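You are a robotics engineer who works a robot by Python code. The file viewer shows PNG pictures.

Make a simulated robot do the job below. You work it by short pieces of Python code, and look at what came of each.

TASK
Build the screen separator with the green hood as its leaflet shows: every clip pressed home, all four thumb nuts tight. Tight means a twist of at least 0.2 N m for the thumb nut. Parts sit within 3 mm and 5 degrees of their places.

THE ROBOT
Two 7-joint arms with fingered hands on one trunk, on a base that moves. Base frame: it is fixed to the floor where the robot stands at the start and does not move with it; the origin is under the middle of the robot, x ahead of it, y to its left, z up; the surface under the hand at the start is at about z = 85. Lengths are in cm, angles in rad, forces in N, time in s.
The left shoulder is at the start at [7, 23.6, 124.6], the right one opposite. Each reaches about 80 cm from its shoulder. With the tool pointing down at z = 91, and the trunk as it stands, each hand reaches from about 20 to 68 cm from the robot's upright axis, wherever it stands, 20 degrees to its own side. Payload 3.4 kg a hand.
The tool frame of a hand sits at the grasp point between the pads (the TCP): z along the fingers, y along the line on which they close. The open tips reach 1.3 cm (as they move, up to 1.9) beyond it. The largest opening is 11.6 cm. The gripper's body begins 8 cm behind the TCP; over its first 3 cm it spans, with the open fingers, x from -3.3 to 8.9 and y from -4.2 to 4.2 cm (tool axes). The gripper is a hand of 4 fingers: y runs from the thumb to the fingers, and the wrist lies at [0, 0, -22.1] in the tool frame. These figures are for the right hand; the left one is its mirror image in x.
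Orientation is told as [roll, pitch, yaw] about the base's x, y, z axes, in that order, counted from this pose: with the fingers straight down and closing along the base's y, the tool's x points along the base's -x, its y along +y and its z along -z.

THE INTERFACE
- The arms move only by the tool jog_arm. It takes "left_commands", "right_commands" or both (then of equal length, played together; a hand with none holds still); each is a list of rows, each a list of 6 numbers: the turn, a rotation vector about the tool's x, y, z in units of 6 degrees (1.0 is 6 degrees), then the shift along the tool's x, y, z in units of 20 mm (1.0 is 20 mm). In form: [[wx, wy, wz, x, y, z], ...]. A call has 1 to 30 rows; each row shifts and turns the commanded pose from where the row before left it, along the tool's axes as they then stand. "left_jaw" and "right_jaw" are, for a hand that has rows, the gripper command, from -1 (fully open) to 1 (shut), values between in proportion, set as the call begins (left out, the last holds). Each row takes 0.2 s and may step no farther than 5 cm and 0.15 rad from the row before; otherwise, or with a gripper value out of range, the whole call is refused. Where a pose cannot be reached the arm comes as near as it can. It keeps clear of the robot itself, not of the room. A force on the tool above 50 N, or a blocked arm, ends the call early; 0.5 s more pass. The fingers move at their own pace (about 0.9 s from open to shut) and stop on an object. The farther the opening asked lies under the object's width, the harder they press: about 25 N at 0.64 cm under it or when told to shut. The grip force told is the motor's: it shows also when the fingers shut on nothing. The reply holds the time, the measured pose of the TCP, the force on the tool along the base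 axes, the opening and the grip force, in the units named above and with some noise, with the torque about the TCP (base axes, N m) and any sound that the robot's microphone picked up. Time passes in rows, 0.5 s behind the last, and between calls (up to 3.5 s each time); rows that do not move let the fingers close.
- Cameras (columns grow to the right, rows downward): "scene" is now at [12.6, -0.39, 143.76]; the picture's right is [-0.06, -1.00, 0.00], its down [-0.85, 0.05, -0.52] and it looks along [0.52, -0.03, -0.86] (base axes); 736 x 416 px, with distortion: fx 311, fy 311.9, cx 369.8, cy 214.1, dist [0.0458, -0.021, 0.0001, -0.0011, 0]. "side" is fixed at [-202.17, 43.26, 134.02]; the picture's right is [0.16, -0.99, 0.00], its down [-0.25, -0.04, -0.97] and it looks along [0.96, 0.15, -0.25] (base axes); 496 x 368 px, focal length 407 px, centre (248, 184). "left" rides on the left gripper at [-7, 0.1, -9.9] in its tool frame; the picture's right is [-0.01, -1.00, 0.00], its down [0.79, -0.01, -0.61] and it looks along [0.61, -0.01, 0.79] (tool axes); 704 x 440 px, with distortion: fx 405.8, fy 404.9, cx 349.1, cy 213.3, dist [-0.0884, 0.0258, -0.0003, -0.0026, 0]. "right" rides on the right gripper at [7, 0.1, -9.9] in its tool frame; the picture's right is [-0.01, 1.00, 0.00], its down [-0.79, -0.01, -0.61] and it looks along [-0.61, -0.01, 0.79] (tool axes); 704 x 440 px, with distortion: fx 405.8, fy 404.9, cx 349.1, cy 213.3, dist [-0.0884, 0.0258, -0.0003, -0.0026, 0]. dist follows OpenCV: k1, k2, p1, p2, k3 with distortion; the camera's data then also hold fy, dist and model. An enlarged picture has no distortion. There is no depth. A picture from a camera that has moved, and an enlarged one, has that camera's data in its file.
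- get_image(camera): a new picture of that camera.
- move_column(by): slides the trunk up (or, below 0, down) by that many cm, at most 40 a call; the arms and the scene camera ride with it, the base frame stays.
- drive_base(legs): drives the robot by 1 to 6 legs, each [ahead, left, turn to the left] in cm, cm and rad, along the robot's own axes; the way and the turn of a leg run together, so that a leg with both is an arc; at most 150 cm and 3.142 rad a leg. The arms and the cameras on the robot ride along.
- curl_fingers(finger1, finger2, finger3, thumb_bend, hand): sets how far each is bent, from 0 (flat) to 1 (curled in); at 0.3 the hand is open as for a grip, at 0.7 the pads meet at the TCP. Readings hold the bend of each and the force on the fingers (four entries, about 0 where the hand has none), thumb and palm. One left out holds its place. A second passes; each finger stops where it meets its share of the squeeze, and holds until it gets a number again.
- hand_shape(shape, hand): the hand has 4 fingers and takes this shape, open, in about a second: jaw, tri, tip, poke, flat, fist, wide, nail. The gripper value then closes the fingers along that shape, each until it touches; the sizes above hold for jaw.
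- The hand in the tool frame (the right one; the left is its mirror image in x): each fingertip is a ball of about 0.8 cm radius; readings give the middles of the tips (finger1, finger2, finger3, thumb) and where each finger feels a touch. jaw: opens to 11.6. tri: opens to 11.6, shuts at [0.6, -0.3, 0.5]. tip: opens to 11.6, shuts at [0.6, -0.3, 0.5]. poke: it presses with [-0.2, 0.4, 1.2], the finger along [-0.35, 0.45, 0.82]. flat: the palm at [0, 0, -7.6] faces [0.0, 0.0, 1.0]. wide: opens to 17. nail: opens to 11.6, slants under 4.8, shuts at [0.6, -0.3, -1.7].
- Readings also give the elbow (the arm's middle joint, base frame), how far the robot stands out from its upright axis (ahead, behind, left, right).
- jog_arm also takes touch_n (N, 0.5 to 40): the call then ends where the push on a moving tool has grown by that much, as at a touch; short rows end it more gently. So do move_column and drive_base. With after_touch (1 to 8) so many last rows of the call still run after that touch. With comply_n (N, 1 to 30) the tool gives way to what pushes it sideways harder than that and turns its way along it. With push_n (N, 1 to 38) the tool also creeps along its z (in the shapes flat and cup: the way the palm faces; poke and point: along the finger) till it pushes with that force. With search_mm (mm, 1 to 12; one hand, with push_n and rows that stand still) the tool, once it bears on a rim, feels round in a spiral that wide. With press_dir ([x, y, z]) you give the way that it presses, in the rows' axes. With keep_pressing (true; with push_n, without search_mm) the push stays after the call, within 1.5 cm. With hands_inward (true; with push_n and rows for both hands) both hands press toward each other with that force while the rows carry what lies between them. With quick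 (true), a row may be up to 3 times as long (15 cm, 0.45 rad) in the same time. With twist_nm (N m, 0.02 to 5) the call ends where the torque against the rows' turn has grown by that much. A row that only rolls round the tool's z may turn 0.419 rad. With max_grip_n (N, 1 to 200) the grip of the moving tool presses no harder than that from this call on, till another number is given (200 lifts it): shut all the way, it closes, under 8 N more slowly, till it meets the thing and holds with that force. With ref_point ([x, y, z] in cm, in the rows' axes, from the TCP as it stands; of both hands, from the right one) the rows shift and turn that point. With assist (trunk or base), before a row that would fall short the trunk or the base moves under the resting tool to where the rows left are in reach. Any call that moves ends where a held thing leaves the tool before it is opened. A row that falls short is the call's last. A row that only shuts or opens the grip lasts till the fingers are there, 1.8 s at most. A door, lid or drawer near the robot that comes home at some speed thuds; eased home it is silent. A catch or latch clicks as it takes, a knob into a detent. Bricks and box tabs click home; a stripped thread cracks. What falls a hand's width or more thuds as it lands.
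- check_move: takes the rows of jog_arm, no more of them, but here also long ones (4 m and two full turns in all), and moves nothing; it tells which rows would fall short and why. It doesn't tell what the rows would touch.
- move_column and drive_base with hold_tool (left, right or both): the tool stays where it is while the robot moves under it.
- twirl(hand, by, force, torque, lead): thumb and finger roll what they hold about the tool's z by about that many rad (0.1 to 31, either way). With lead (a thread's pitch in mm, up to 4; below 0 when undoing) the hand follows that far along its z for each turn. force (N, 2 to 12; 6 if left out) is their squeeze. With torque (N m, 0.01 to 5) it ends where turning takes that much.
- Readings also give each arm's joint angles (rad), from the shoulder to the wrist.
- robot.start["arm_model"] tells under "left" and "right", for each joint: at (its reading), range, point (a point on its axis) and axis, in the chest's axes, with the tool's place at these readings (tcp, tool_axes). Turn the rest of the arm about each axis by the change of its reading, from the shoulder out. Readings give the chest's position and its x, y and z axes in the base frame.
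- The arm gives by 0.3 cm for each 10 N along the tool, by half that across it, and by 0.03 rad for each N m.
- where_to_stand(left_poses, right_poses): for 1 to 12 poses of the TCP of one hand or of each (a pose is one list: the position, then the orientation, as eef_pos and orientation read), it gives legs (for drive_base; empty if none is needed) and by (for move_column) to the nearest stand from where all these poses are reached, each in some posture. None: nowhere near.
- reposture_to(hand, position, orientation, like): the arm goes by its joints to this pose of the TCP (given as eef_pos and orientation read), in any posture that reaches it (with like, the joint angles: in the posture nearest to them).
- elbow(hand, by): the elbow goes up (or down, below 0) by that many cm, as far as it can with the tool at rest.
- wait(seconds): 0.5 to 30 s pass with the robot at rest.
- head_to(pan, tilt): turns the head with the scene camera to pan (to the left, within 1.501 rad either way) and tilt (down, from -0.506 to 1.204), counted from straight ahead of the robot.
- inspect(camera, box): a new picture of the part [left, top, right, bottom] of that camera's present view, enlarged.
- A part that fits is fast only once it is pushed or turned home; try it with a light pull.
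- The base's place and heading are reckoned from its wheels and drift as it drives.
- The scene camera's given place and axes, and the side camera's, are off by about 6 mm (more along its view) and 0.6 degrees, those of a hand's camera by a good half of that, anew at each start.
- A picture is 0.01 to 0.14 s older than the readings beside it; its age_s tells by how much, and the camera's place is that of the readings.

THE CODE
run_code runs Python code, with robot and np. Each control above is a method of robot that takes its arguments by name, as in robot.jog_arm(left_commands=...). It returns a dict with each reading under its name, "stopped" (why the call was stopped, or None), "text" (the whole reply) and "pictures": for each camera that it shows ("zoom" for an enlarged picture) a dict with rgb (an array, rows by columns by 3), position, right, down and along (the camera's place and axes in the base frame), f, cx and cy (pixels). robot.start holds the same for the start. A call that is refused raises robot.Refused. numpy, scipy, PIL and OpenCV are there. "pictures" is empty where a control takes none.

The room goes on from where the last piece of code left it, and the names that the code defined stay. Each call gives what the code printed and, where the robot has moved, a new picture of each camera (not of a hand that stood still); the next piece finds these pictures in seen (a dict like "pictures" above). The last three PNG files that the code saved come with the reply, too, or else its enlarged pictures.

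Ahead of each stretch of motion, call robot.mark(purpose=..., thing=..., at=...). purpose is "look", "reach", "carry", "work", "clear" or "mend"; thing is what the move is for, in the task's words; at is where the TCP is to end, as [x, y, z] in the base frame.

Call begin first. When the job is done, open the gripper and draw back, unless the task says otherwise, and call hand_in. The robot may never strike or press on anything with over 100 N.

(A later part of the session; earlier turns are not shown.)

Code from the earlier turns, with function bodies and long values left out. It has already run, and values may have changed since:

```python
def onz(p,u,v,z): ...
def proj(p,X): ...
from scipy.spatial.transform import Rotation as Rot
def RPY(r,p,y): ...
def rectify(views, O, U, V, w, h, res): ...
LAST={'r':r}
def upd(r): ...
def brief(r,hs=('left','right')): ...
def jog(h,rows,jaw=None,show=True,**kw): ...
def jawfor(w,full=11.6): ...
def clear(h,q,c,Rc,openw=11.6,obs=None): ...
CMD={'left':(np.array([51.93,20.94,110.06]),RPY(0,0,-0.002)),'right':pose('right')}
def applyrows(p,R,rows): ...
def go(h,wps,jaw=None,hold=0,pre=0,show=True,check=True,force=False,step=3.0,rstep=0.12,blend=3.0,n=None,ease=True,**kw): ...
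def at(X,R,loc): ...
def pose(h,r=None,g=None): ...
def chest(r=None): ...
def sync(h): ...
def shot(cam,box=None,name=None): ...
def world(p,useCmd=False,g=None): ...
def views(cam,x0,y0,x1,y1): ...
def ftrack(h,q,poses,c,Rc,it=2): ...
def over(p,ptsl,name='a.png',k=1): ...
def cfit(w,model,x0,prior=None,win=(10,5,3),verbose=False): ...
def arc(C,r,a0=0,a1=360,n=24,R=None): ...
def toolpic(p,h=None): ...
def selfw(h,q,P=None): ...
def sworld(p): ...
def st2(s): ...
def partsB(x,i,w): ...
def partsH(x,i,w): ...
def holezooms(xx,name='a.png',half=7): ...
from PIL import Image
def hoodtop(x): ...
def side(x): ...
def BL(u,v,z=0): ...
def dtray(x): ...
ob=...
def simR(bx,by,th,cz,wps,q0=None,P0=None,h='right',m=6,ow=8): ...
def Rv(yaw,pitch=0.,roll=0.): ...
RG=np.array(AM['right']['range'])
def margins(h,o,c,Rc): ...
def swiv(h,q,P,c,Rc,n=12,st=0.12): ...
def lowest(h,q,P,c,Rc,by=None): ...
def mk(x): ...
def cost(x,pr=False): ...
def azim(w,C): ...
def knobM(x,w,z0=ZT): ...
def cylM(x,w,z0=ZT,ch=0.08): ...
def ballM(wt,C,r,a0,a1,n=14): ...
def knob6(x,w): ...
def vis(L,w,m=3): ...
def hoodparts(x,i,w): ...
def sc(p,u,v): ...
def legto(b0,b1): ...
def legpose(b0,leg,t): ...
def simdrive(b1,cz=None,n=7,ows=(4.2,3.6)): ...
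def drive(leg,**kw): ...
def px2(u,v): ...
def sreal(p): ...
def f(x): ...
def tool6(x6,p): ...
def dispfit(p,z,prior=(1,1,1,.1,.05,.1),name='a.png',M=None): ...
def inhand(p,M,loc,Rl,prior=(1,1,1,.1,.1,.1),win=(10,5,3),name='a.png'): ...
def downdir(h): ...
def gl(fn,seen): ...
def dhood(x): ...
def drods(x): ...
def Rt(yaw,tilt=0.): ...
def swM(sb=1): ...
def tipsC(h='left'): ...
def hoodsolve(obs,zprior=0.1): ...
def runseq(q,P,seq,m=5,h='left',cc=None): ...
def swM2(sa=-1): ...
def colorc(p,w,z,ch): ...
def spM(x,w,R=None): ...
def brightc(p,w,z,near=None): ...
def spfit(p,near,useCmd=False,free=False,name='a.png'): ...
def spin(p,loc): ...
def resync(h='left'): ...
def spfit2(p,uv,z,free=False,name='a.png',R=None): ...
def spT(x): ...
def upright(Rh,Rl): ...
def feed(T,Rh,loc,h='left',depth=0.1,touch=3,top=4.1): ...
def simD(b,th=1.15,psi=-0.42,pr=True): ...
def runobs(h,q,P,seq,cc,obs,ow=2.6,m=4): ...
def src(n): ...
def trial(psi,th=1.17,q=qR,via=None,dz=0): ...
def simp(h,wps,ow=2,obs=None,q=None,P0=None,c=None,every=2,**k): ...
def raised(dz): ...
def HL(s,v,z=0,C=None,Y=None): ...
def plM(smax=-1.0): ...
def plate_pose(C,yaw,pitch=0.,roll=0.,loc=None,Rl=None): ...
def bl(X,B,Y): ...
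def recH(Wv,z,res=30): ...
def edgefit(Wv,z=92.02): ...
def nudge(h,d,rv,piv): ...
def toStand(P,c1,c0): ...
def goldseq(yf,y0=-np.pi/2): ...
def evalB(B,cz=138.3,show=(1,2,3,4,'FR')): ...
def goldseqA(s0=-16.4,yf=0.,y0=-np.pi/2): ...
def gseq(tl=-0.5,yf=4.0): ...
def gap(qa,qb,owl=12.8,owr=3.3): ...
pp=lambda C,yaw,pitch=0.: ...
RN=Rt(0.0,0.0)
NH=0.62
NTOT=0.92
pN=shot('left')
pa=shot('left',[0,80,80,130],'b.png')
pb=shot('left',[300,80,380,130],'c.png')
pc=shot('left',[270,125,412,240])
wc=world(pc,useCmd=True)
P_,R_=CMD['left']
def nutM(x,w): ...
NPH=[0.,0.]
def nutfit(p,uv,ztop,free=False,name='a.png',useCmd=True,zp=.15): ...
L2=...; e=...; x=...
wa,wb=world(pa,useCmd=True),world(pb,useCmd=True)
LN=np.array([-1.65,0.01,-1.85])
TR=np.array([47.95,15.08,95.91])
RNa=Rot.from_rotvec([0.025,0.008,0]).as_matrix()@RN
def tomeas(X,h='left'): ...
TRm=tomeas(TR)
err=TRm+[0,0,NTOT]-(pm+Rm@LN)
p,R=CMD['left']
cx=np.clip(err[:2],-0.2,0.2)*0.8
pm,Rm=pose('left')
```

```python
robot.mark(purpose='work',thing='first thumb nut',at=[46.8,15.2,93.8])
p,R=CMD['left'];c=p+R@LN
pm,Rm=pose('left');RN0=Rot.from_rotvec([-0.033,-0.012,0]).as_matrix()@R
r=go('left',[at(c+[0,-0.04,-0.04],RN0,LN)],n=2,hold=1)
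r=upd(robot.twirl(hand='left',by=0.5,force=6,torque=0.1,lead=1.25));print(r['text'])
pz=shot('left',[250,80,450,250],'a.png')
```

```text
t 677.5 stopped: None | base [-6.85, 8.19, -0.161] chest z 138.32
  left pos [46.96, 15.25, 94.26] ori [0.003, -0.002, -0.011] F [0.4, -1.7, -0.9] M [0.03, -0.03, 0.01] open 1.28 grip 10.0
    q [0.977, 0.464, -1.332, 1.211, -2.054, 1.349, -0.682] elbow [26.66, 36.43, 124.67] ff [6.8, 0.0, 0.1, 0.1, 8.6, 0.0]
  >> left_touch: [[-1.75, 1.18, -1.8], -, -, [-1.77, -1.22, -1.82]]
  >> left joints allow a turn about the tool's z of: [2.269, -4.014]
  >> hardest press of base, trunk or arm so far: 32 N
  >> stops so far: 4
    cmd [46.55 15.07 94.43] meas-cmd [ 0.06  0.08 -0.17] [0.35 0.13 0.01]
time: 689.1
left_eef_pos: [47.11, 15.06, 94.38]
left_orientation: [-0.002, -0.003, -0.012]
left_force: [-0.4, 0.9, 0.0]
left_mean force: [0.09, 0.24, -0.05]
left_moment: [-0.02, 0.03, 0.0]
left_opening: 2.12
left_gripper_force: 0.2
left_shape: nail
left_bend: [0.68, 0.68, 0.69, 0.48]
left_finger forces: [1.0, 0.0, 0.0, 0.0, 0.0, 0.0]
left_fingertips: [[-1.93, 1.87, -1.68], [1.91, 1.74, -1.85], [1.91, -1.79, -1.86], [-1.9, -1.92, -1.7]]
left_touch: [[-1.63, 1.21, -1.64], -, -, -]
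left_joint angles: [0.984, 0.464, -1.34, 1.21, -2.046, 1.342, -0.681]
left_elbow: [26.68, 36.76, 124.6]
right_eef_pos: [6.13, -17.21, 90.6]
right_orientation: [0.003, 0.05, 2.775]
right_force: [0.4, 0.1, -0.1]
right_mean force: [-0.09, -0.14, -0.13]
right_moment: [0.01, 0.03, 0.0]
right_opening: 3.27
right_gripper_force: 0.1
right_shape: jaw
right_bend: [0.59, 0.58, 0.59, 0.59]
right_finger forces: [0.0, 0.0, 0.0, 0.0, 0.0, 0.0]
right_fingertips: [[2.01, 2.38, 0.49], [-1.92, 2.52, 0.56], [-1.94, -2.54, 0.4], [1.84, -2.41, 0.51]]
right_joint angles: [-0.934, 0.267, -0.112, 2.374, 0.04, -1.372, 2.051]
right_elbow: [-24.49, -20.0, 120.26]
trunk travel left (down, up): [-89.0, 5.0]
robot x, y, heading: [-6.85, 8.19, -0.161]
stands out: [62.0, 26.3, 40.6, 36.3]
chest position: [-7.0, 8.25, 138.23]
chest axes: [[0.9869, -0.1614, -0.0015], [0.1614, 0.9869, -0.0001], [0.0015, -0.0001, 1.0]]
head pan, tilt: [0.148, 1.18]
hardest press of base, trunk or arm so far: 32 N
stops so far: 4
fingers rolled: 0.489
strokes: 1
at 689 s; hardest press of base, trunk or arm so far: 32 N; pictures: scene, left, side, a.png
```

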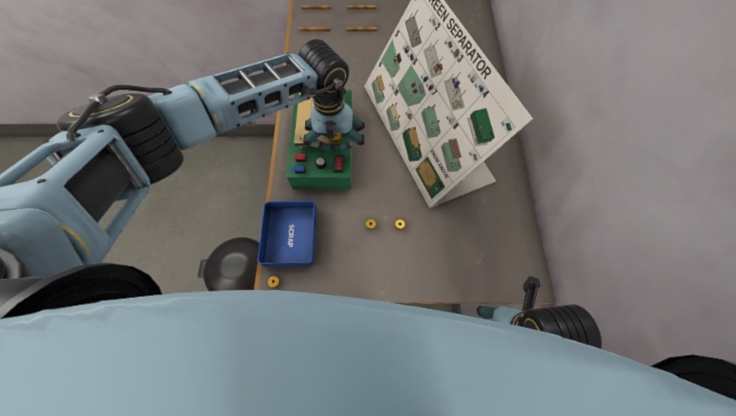

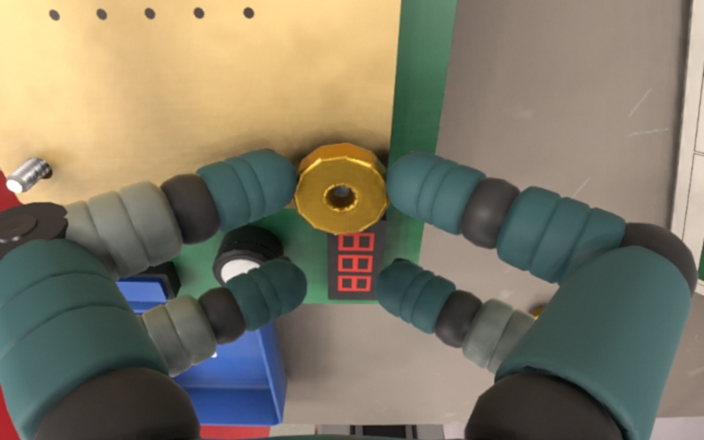

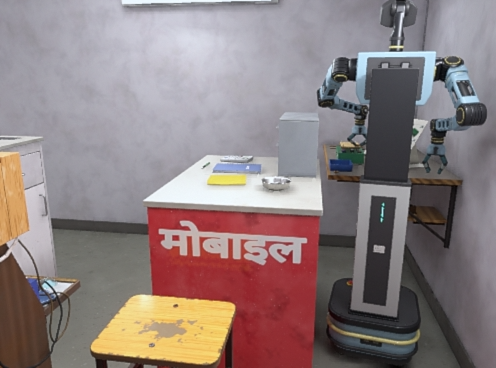

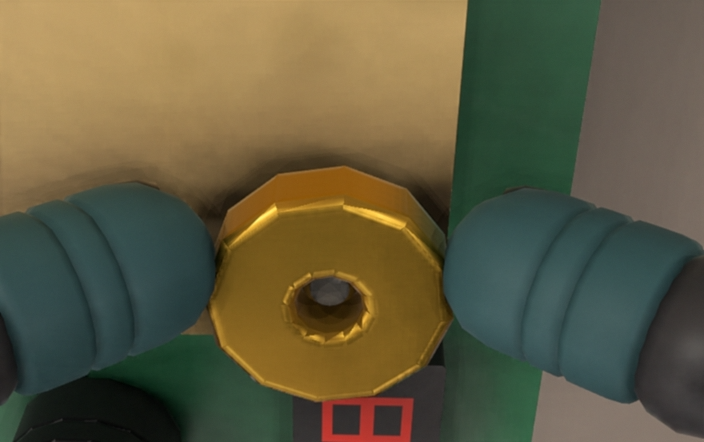

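```python
sync('left');print(CMD['left'][0],pose('left')[0])
def nutlook(L=None,name='a.png',free=False):
    L=LN if L is None else L
    uv=proj(toolpic(pN),L)[0];pc=shot('left',[int(uv[0]-71),int(uv[1]-62),int(uv[0]+71),int(uv[1]+53)]);wc=world(pc,useCmd=True);P_,R_=CMD['left'];X=P_+R_@L
    x,e,L2=nutfit(pc,proj(wc,X)[0],X[2],free=free,name=name,zp=0.5)
    pm,Rm=pose('left');print('nut in tool',L2,'res',e,'phase',round(x[5],3),'top meas',pm+Rm@L2);return L2
L2=nutlook(np.array([-1.5,0,-1.8]))
```

```text
[46.73 15.09 94.4 ] [46.76 14.97 94.38]
nut in tool [-1.36 -0.01 -1.73] res 0.48 phase -0.118 top meas [48.12 14.95 96.11]
at 689 s; hardest press of base, trunk or arm so far: 32 N; pictures: scene, side, a.png
```

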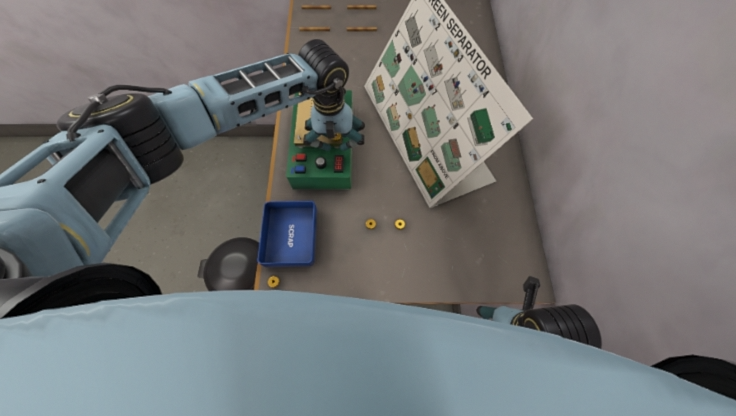

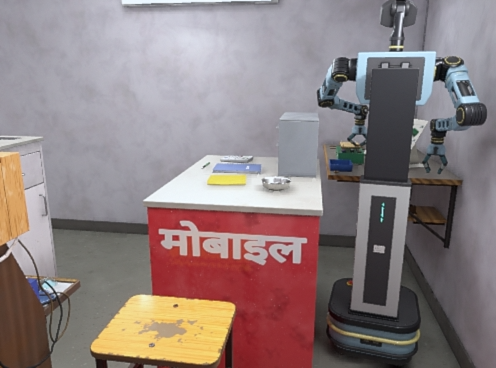

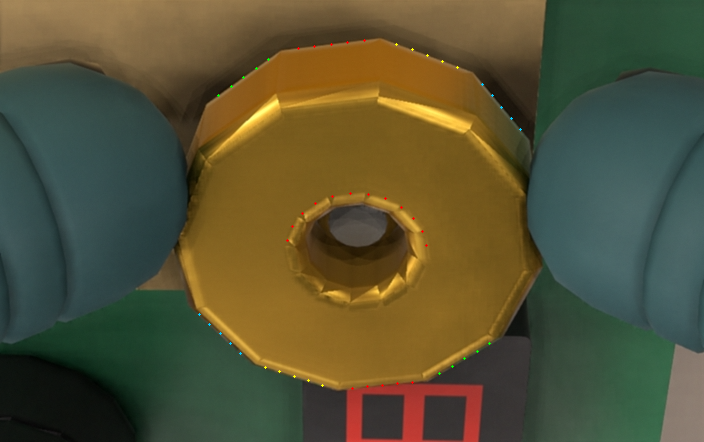

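```python
LC=np.array([-1.84,-0.01,-1.76])
def centre(L2,jaw=2.9,dz=0.):
    p,R=CMD['left'];return go('left',[(p+R@(L2-LC)+[0,0,dz],R)],n=2,hold=1,jaw=jawfor(jaw),show=False)
r=centre(L2);L2=nutlook(LC,name=None);t0=r['time'];z0=pose('left')[0]
r=upd(robot.twirl(hand='left',by=12.0,force=8,torque=0.1,lead=1.25));brief(r,('left',));print('took',r['time']-t0,r['left_fingertips'])
sync('left');print(pose('left')[0]-z0)
```

```text
nut in tool [-1.85 -0.07 -1.75] res 0.32 phase -0.119 top meas [48.04 15.01 96.13]
t 709.6 stopped: the grip shut on nothing | base [-6.85, 8.18, -0.161] chest z 138.23
  left pos [46.98, 14.86, 94.9] ori [-0.003, -0.007, -1.27] F [0.2, -0.5, -0.2] M [-0.01, -0.03, -0.02] open 0.02 grip 8.4
    q [1.073, 0.482, -1.475, 1.225, -1.939, 1.29, -1.906] elbow [27.63, 36.89, 126.33] ff [0.0, 0.0, 0.1, 0.0, 0.0, 0.1]
  >> left_mean force: [0.57, -0.73, 0.75]
  >> right_mean force: [-0.08, -0.02, 0.03]
  >> hardest press of base, trunk or arm so far: 32 N
  >> stops so far: 4
  >> fingers rolled: 1.292
  >> strokes: 3
  >> stopped: the grip shut on nothing
took 19.600000000000023 [[-1.91, 0.81, -1.78], [1.9, 0.55, -1.68], [1.92, -0.55, -1.75], [-1.87, -0.43, -1.75]]
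[ 0.43 -0.32  0.53]
at 710 s; hardest press of base, trunk or arm so far: 32 N; pictures: scene, left, side, 1664_zoom.png
```

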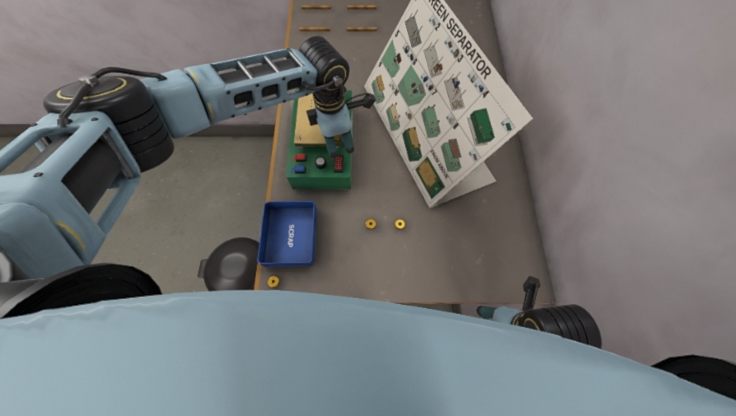

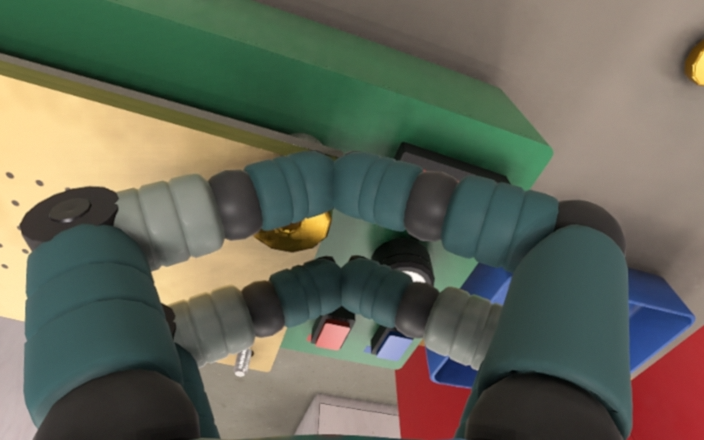

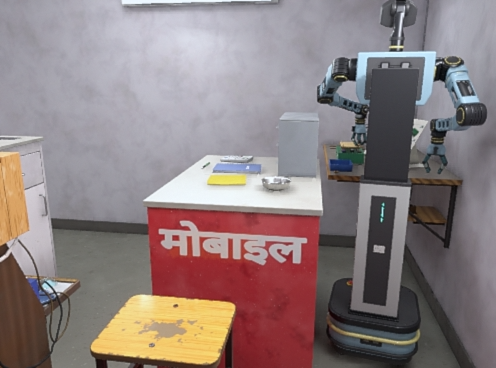

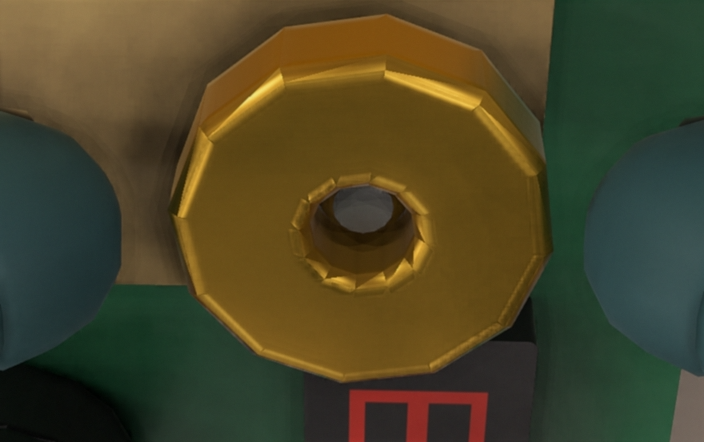

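```python
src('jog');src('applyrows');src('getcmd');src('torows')
NRm=np.array([48.08,15.0,96.1])
qL=np.array(LAST['r']['left_joint angles']);cA=chest()
def spinposes(C,y0,y1,n=12,L=None): return [at(C,Rt(y,0),LC if L is None else L) for y in np.linspace(y0,y1,n)]
q=qL
for (a,b) in((-1.27,3.1),(3.1,-1.9),(-1.9,3.1),(3.1,-1.9)):
    o=ftrack('left',q,spinposes(NRm,a,b,26),*cA,3);Q=np.array([x[0] for x in o]);q=Q[-1]
    print(a,b,q,o[-1][1].round(),'lim',round(min((Q-RG[:,0]).min(),(RG[:,1]-Q).min()),2),np.min([selfw('left',x[0]) for x in o],0).round(1),min(clear('left',x[0],*cA,8,{'leaf':ob['leaf']})['leaf'] for x in o))
print(LAST['r']['text'][-300:])
```

```text
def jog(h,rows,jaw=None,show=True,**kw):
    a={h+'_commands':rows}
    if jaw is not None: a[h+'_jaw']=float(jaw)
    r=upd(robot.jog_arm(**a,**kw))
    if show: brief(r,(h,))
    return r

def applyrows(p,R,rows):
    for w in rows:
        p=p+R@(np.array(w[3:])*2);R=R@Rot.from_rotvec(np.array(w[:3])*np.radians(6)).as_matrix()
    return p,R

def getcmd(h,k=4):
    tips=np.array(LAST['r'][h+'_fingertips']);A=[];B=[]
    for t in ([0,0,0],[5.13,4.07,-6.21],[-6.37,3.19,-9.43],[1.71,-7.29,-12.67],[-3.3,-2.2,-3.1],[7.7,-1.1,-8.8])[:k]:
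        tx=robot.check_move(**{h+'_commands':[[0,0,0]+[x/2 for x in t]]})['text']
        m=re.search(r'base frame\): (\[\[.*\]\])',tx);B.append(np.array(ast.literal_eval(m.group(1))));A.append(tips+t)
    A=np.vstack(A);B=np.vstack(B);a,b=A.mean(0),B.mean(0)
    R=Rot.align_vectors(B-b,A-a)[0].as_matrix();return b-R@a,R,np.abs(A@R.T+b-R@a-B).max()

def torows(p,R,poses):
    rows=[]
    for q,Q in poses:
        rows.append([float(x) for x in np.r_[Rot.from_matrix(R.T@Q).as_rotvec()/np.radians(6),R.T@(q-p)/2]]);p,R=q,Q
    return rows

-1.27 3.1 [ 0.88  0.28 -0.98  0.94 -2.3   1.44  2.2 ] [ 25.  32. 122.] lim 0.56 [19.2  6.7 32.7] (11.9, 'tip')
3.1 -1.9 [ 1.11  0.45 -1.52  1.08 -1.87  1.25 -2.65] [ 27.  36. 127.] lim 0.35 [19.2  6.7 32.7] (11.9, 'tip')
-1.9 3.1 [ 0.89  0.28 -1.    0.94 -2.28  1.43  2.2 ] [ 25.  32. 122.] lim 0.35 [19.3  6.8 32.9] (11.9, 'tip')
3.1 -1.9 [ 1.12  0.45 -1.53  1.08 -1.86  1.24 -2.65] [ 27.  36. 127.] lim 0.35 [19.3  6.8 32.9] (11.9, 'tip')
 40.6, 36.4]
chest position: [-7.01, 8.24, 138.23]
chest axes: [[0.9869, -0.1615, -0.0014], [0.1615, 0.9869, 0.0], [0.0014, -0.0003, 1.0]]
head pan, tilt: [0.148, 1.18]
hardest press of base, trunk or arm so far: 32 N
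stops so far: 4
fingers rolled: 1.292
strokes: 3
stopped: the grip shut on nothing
at 710 s; hardest press of base, trunk or arm so far: 32 N; pictures: none, as the robot has not moved
```

```python
def spinrows(h,rows,ref,jaw=None,show=False,**kw):
    p,R=CMD[h];P=p+R@ref
    r=jog(h,rows,jaw,show,ref_point=[float(v) for v in ref],**kw)
    if r['stopped']: sync(h)
    else:
        P,R=applyrows(P,R,rows);CMD[h]=(P-R@ref,R)
    return r
def turnrows(a,n): return [[0.,0.,float(a/n/np.radians(6)),0.,0.,0.]]*n
def yawof(h='left'):
    R=CMD[h][1];return float(np.arctan2(-R[1,0],-R[0,0]))
ZR=[[0.]*6]
robot.mark(purpose='mend',thing='first thumb nut',at=[49.8,15.6,94.4])
p,R=CMD['left'];yw=yawof();print(yw)
r=go('left',[(p+[0,0,0.8],R),at(NRm+[0,0,1.3],Rt(yw,0),LC)],n=4,blend=0.3,show=False)
try:
    r=spinrows('left',turnrows(-(3.5-yw),12),LC,jaw=jawfor(3.2),show=True)
except robot.Refused as e: print('refused',e)
print(CMD['left'][0],yawof(),pose('left')[0]-CMD['left'][0])
```

```text
-1.2628062556346376
refused row 1 steps farther than a row can; nothing moved
[47.53 16.76 95.64] -1.2628062556346376 [-0.08  0.02  0.2 ]
at 711 s; hardest press of base, trunk or arm so far: 32 N; pictures: scene, left, side
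```

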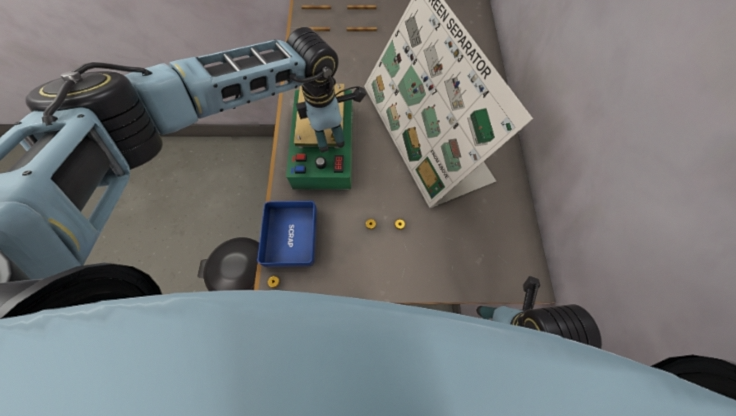

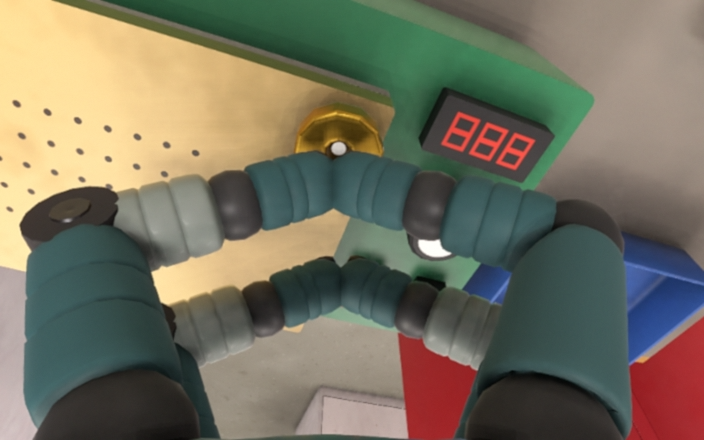

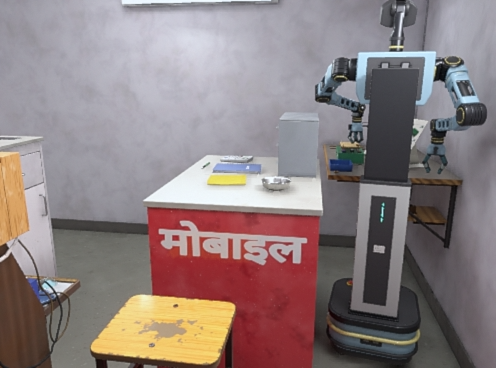

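```python
def turnrows(a,mx=0.32):
    n=max(2,int(np.ceil(abs(a)/mx))+1);w=np.ones(n);w[0]=.5;w[-1]=.5
    return [[0.,0.,float(a*x/w.sum()/np.radians(6)),0.,0.,0.] for x in w]
def shiftrow(d,R): return [[0.,0.,0.]+[float(v) for v in R.T@np.array(d,float)/2]]
rows=turnrows(-(3.5-yw),0.36)+shiftrow([0,0,-0.65],Rt(3.5,0))*2+ZR
r=spinrows('left',rows,LC,jaw=jawfor(3.3),show=True,quick=True)
print(CMD['left'][0],yawof(),pose('left')[0]-CMD['left'][0])
L2=nutlook(LC)
```

```text
t 716.8 stopped: None | base [-6.85, 8.18, -0.161] chest z 138.18
  left pos [50.11, 15.71, 94.43] ori [0.004, -0.002, -2.787] F [0.6, 0.4, 0.0] M [0.0, -0.01, 0.01] open 3.3 grip 0.1
    q [0.838, 0.305, -0.932, 1.012, -2.335, 1.468, 2.601] elbow [25.36, 32.89, 121.66] ff [0.0, 0.0, 0.0, 0.1, 0.1, 0.0]
  >> left joints allow a turn about the tool's z of: [5.76, -0.524]
  >> hardest press of base, trunk or arm so far: 32 N
  >> stops so far: 4
[49.81 15.64 94.34] -2.7831853071795867 [-0.05  0.01  0.09]
nut in tool [-1.73 -0.06 -1.74] res 0.4 phase 0.332 top meas [48.12 15.09 96.17]
at 717 s; hardest press of base, trunk or arm so far: 32 N; pictures: scene, left, side, a.png
```

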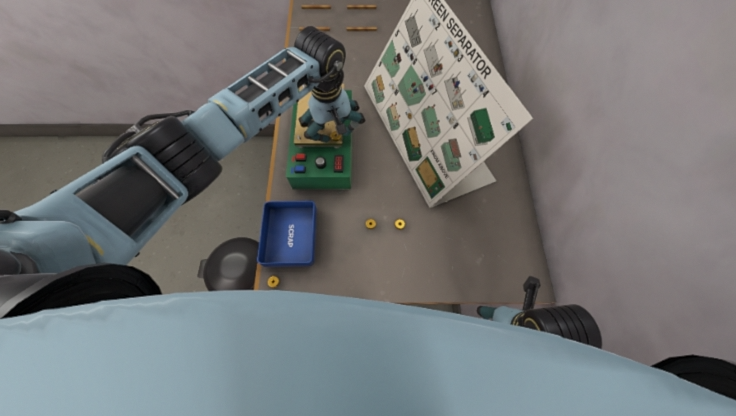

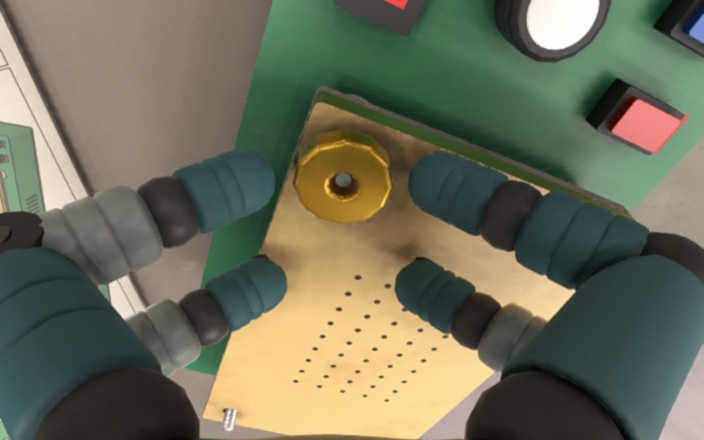

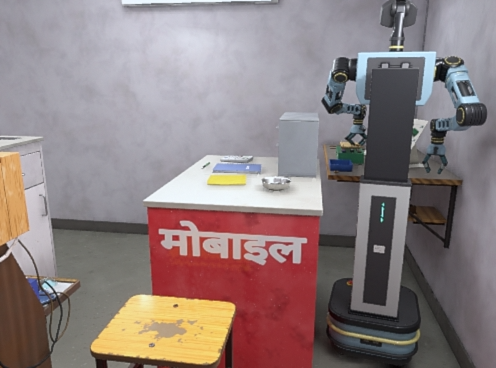

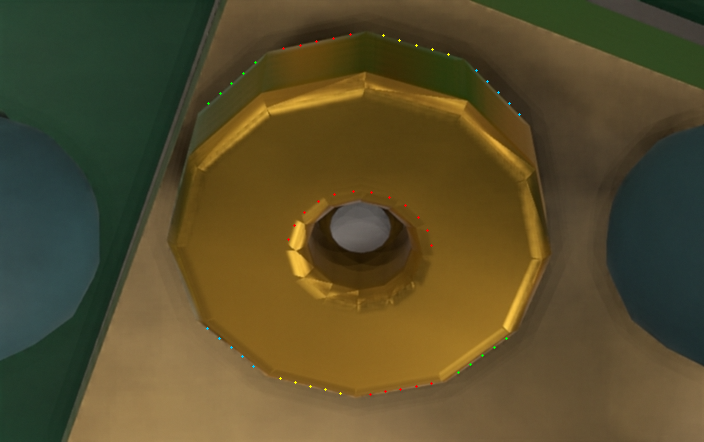

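```python
robot.mark(purpose='work',thing='first thumb nut',at=[47.5,16.8,94.2])
R=CMD['left'][1]
r=spinrows('left',shiftrow(R@((L2-LC)*[0.8,0.8,0]),R)+ZR*2,LC,jaw=jawfor(1.4),show=True,max_grip_n=12)
print(r['left_fingertips'])
def stroke(a,lead=0.125,mx=0.28):
    rows=turnrows(a,mx);return [w[:5]+[float(w[2]*np.radians(6)/(2*np.pi)*lead/2)] for w in rows]
ff=r['left_finger forces']
if min(ff[0],ff[4])>2:
    r=spinrows('left',stroke(5.4),LC,show=True,quick=True)
    print(CMD['left'][0],yawof(),pose('left')[0]-CMD['left'][0],r['left_fingertips'])
    L2=nutlook(LC)
```

```text
t 718.7 stopped: None | base [-6.85, 8.18, -0.161] chest z 138.18
  left pos [50.28, 15.92, 94.33] ori [0.006, 0.001, -2.789] F [-1.5, -0.8, 0.2] M [0.04, -0.04, -0.05] open 1.62 grip 7.2
    q [0.838, 0.307, -0.932, 1.011, -2.335, 1.464, 2.597] elbow [25.36, 32.89, 121.66] ff [6.5, 0.0, 0.1, 0.0, 6.5, 0.0]
  >> left_mean force: [-1.09, 0.29, -0.03]
  >> left_touch: [[-1.79, 1.17, -1.73], -, -, [-1.95, -1.15, -1.68]]
  >> right_mean force: [0.09, 0.22, -0.08]
  >> left joints allow a turn about the tool's z of: [5.76, -0.524]
  >> hardest press of base, trunk or arm so far: 32 N
  >> stops so far: 4
[[-1.88, 1.82, -1.69], [1.97, 1.16, -1.96], [1.92, -1.03, -2.0], [-1.9, -1.73, -1.73]]
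t 723.5 stopped: None | base [-6.85, 8.19, -0.161] chest z 138.2
  left pos [49.08, 16.82, 94.09] ori [-0.003, 0.0, -1.906] F [-1.0, 0.5, 1.1] M [-0.08, 0.02, 0.0] open 1.64 grip 8.1
    q [1.119, 0.461, -1.543, 1.094, -1.859, 1.236, -2.637] elbow [28.07, 36.25, 127.05] ff [7.4, 0.0, 0.0, 0.1, 8.3, 0.0]
  >> left_touch: [[-1.78, 1.19, -1.77], -, -, [-1.8, -1.1, -1.69]]
  >> left joints allow a turn about the tool's z of: [0.349, -5.934]
  >> hardest press of base, trunk or arm so far: 32 N
  >> stops so far: 4
[48.76 16.81 94.23] -1.9 [-0.04 -0.06 -0.14] [[-1.95, 1.66, -1.78], [1.97, 1.06, -1.98], [1.92, -1.03, -2.0], [-1.9, -1.73, -1.73]]
nut in tool [-1.76 -0.01 -1.72] res 0.73 phase 0.301 top meas [48.15 15.08 95.81]
at 724 s; hardest press of base, trunk or arm so far: 32 N; pictures: scene, left, side, a.png
```

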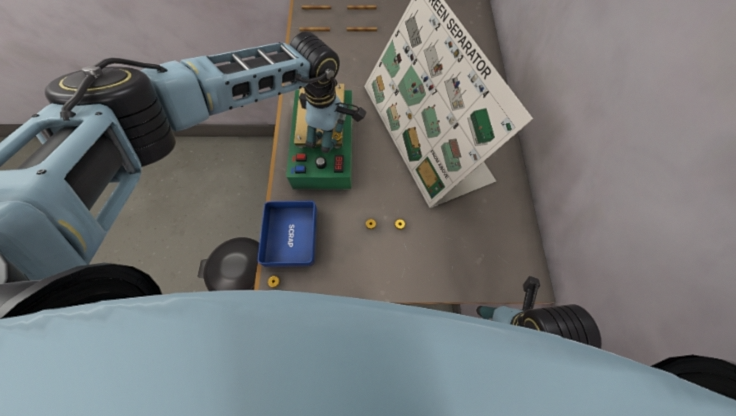

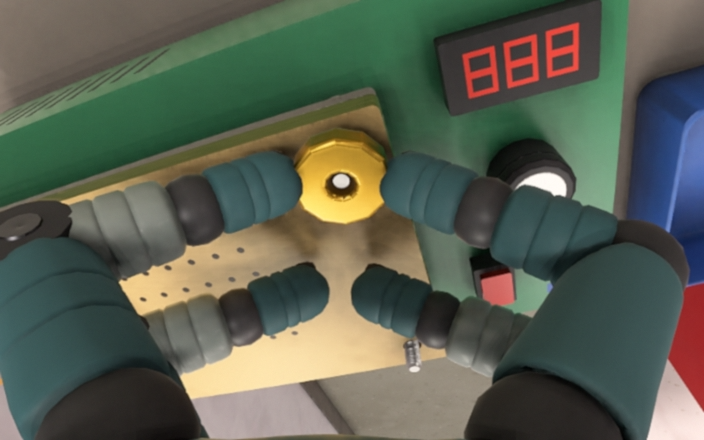

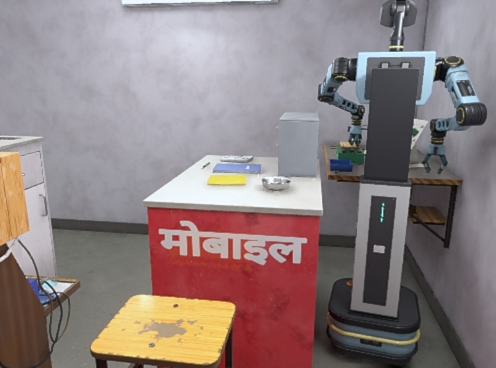

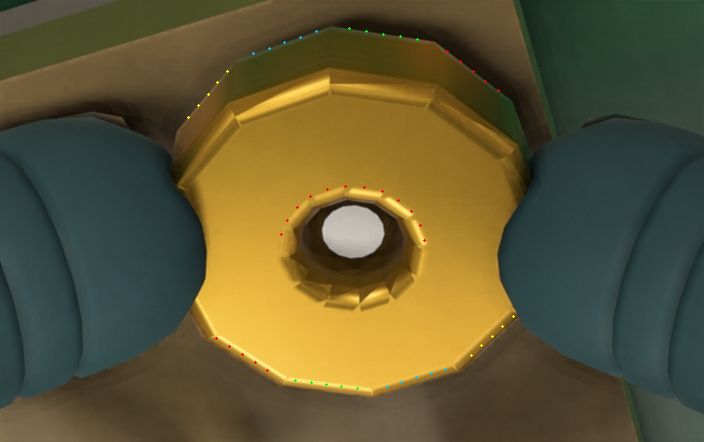

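```python
def nutin(L=None,name=None):
    L=LC if L is None else L
    uv=proj(toolpic(pN),L)[0];pc=shot('left',[int(uv[0]-71),int(uv[1]-62),int(uv[0]+71),int(uv[1]+53)]);wc=world(pc,useCmd=True);P_,R_=CMD['left'];X=P_+R_@L
    x,e,L2=nutfit(pc,proj(wc,X)[0],X[2],name=name,zp=0.3);return L2,e,pc
def nutT(r=None):
    """torque about the nut's axis (N m, + resists tightening), and force"""
    r=r or LAST['r'];F=np.array(r['left_force']);M=np.array(r['left_moment']);R=RPY(*r['left_orientation'])
    return float((M-np.cross(R@LC/100,F))[2]),F
def cycle(y0=3.5,a=5.4,twist=0.1,lead=0.125):
    yw=yawof();yw=yw+2*np.pi if yw<-2.3 else yw
    r=spinrows('left',ZR+turnrows(-(y0-yw),0.38),LC,jaw=jawfor(3.3),quick=True)
    assert not r['stopped'],r['stopped']
    L2,e,pc=nutin();d=L2-LC;print('start',L2,e,'ff',max(r['left_finger forces']));assert np.abs(d).max()<0.5
    R=CMD['left'][1]
    r=spinrows('left',shiftrow(R@(d*[0.7,0.7,0.5]),R)+ZR*2+stroke(a,lead),LC,jaw=jawfor(1.4),quick=True,twist_nm=twist)
    L2,e,pc=nutin();T,F=nutT();print('  end',L2,e,'yaw',round(yawof(),2),'T',round(T,3),'F',F,'ff',r['left_finger forces'],'t',r['time'],r['stopped'])
    return r,pc
ims=[]
for k in range(3):
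    r,pc=cycle();ims.append(np.asarray(pc['rgb'])[:,130:580])
    if r['stopped']: break
Image.fromarray(np.hstack(ims)).save('a.png')
```

```text
start [-1.81 -0.04 -1.9 ] 0.33 ff 0.1
  end [-1.74  0.03 -1.78] 0.64 yaw -1.9 T 0.012 F [ 1.  -0.1  0.1] ff [8.5, 0.0, 0.0, 0.0, 8.4, 0.0] t 734.2 None
start [-1.77 -0.03 -1.79] 0.93 ff 0.8
  end [-1.99 -0.06 -2.18] 0.6 yaw -1.9 T 0.059 F [-2.3  1.5  1.7] ff [11.4, 0.0, 0.1, 0.0, 12.5, 0.0] t 744.3 None
start [-1.83  0.01 -1.71] 0.55 ff 4.1
  end [-1.57  0.07 -1.28] 0.37 yaw 1.46 T 0.052 F [-5.6 -6.2  0.2] ff [8.3, 0.0, 0.0, 0.1, 3.6, 0.0] t 752.1 stopped in row 13 (left hand): the torque grew by the amount asked; the commanded pose is now the measured one
at 752 s; hardest press of base, trunk or arm so far: 32 N; pictures: scene, left, side, a.png
```

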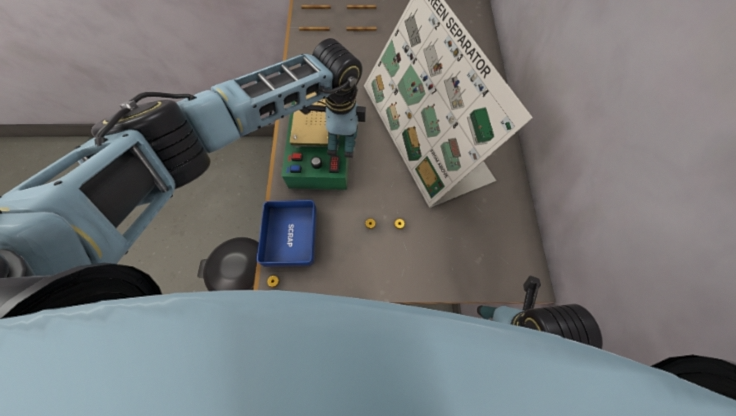

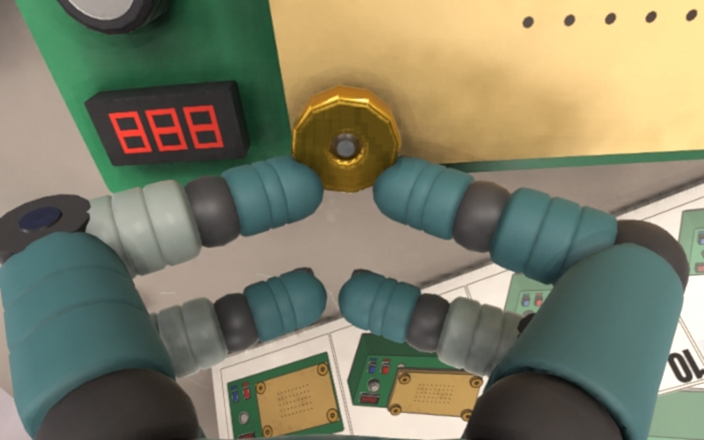

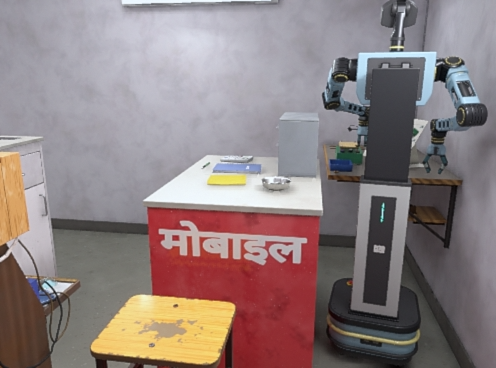

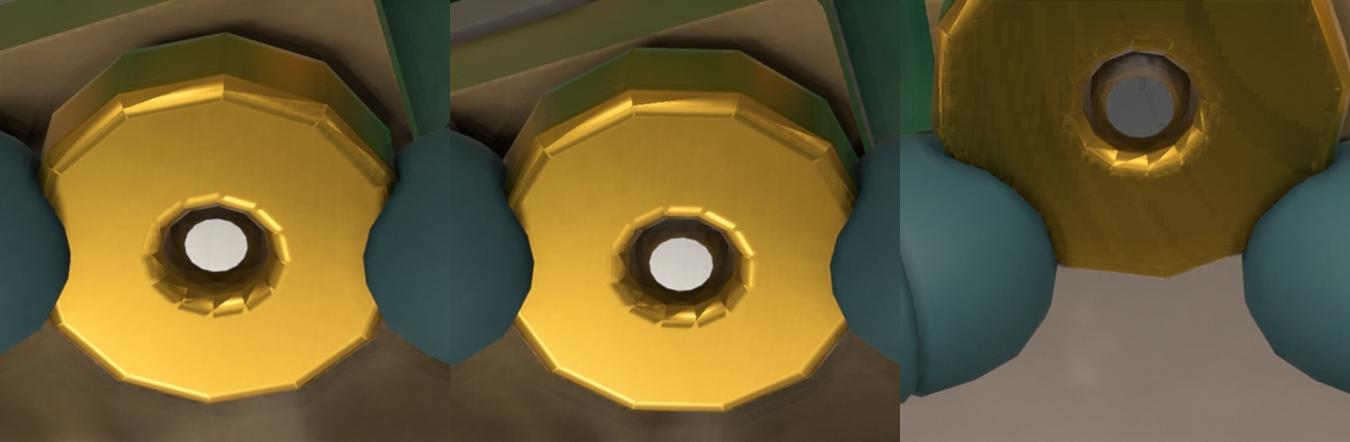

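```python
robot.mark(purpose='mend',thing='first thumb nut',at=[48,14,94])
r=go('left',[],hold=2,jaw=jawfor(3.4));print(r['left_fingertips'])
pN2=shot('left');pc=shot('left',[270,60,420,210],'a.png')
vsN=views('scene',265,60,375,200);WN=[sworld(v) for v in vsN]
Image.fromarray(rectify(WN,[68,31,92.02],[0,-1,0],[-1,0,0],22,31,30)).save('b.png')
z2=shot('side',[330,135,375,165],'c.png')
```

```text
t 754.9 stopped: None | base [-6.85, 8.18, -0.161] chest z 138.04
  left pos [47.89, 12.77, 93.77] ori [-0.005, -0.009, 1.453] F [1.5, -0.1, 3.4] M [0.08, -0.08, -0.03] open 3.32 grip 0.1
    q [0.955, 0.351, -1.26, 1.094, -2.129, 1.375, 0.75] elbow [26.74, 33.65, 123.35] ff [0.0, 0.0, 0.0, 0.1, 3.9, 0.0]
  >> left_mean force: [0.29, -1.64, 3.4]
  >> left_touch: [-, -, -, [-2.27, -2.41, -0.93]]
  >> right_mean force: [0.12, -0.06, 0.21]
  >> left joints allow a turn about the tool's z of: [3.84, -2.618]
  >> hardest press of base, trunk or arm so far: 32 N
  >> stops so far: 4
    cmd [47.64 13.06 93.75] meas-cmd [-0.08 -0.37  0.02] [ 0.55 -0.36  0.29]
[[-1.88, 2.5, -1.65], [1.92, 2.47, -1.7], [1.85, -2.42, -1.64], [-1.86, -2.5, -1.74]]
at 755 s; hardest press of base, trunk or arm so far: 32 N; pictures: scene, left, side, a.png, b.png, c.png
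```

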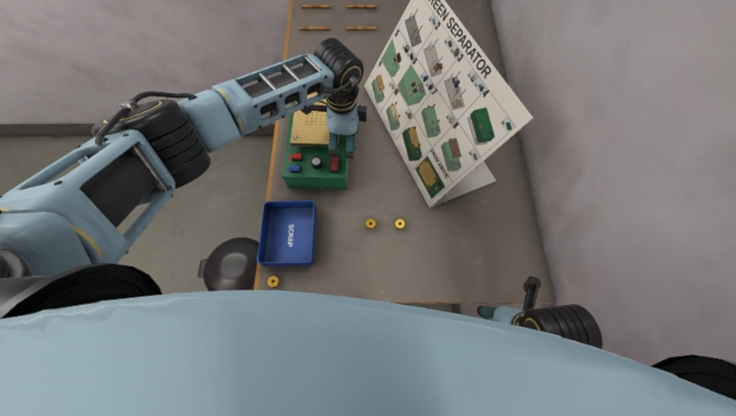

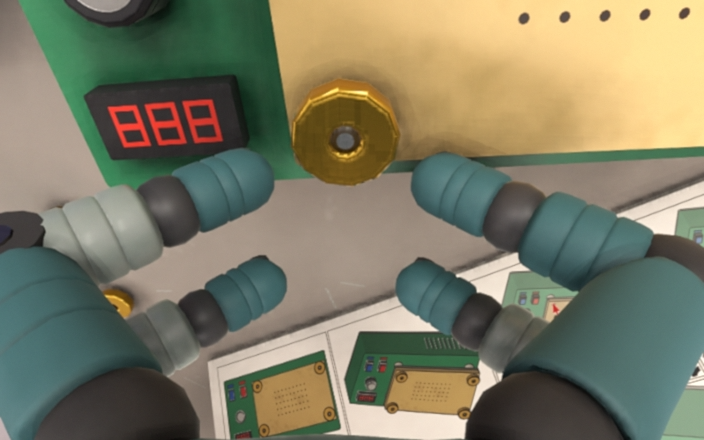

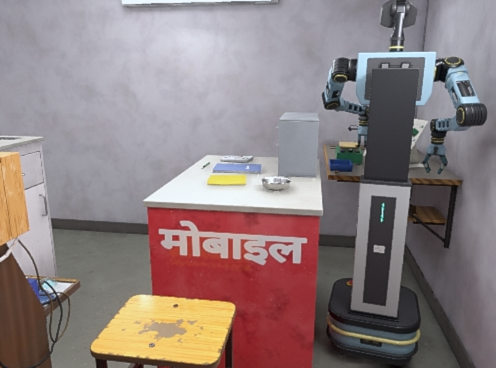

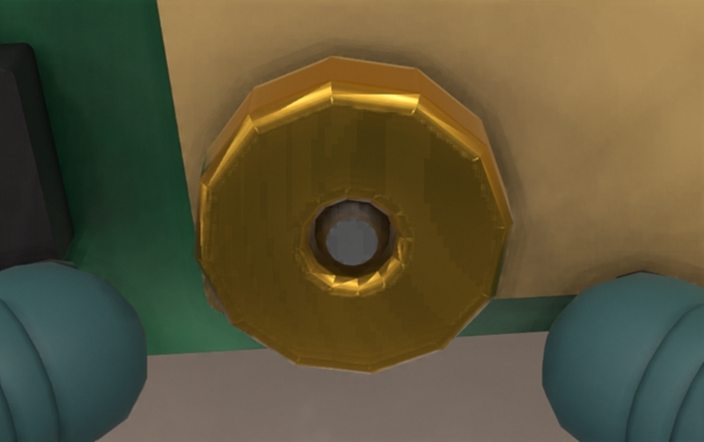

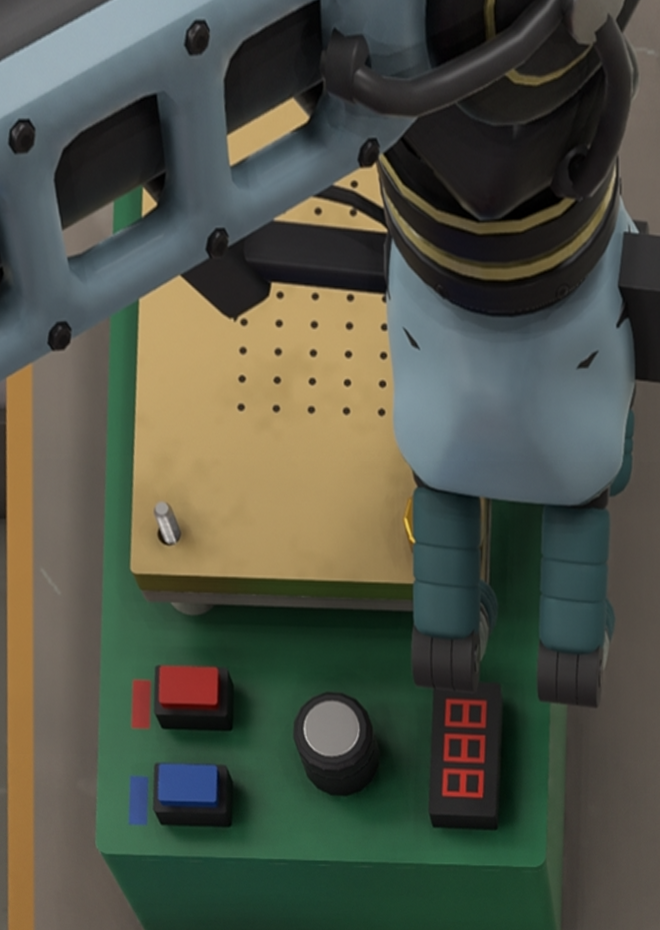

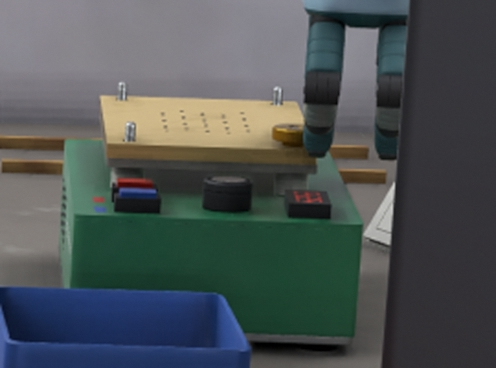

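```python
w=world(pc)
for zt in(95.5,95.7,95.9):
    a,b=onz(w,195,253,zt-.08),onz(w,513,223,zt-.08);print(zt,np.linalg.norm(a-b).round(3),onz(w,352,241,zt))
w=world(pN2)
for z in(94.5,94.7,94.9):
    a,b=onz(w,524,18.5,z),onz(w,684,12.5,z);print(z,np.linalg.norm(a-b)/4)
g=robot.get_image(camera='side');print([k for k in g.keys()][:40])
print(g['text'][:400])
```

```text
95.5 2.512 [47.98 15.58 95.5 ]
95.7 2.452 [47.99 15.68 95.7 ]
95.9 2.392 [48.   15.78 95.9 ]
94.5 0.9006028313523535
94.7 0.8812455411596232
94.9 0.861888250966891
['stopped', 'text', 'taken', 'pictures']
taken
at 755 s; hardest press of base, trunk or arm so far: 32 N; pictures: none, as the robot has not moved
```

```python
def holefind(pc,L):
    """centre of the nut's hole and the nut's width in an enlarged hand picture, as a point in the tool frame"""
    x,e,L2=nutfit(pc,proj(world(pc,useCmd=True),CMD['left'][0]+CMD['left'][1]@L)[0],(CMD['left'][0]+CMD['left'][1]@L)[2],name='a.png',zp=0.05);return L2,e
pm,Rm=pose('left');yw=yawof();Rw=Rt(yw,0);NRm=np.array([47.99,15.64,95.62])
tgt=at([47.99,15.64,94.68+1.05],Rw,[-1.84,-0.01,-1.72])[0];p,R=CMD['left']
d=tgt-pm;print(d)
r=go('left',[(p+[0,0,d[2]+0.1],Rw),(p+d+[0,-0.15,0],Rw)],n=3,blend=0.2,hold=1)
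pm,Rm=pose('left');Lx=Rm.T@(NRm-pm);print('expected',Lx)
uv=proj(toolpic(pN),Lx)[0];pc=shot('left',[270,120,412,235]);print(holefind(pc,Lx))
```

```text
[0.21 1.13 0.24]
t 755.9 stopped: None | base [-6.85, 8.18, -0.161] chest z 138.05
  left pos [48.19, 14.13, 94.06] ori [-0.003, -0.004, 1.454] F [0.3, -0.6, -0.3] M [0.01, -0.01, 0.0] open 3.49 grip 0.2
    q [0.956, 0.38, -1.251, 1.101, -2.114, 1.377, 0.726] elbow [26.64, 34.52, 123.84] ff [0.0, 0.0, 0.0, 0.0, 0.0, 0.1]
  >> left joints allow a turn about the tool's z of: [3.665, -2.618]
  >> hardest press of base, trunk or arm so far: 32 N
  >> stops so far: 4
    cmd [47.85 14.04 93.99] meas-cmd [-0.    0.01  0.07] [ 0.21 -0.2   0.35]
expected [-1.61  0.03 -1.55]
(array([-1.74,  0.12, -1.69]), 0.3)
at 756 s; hardest press of base, trunk or arm so far: 32 N; pictures: scene, left, side, a.png
```

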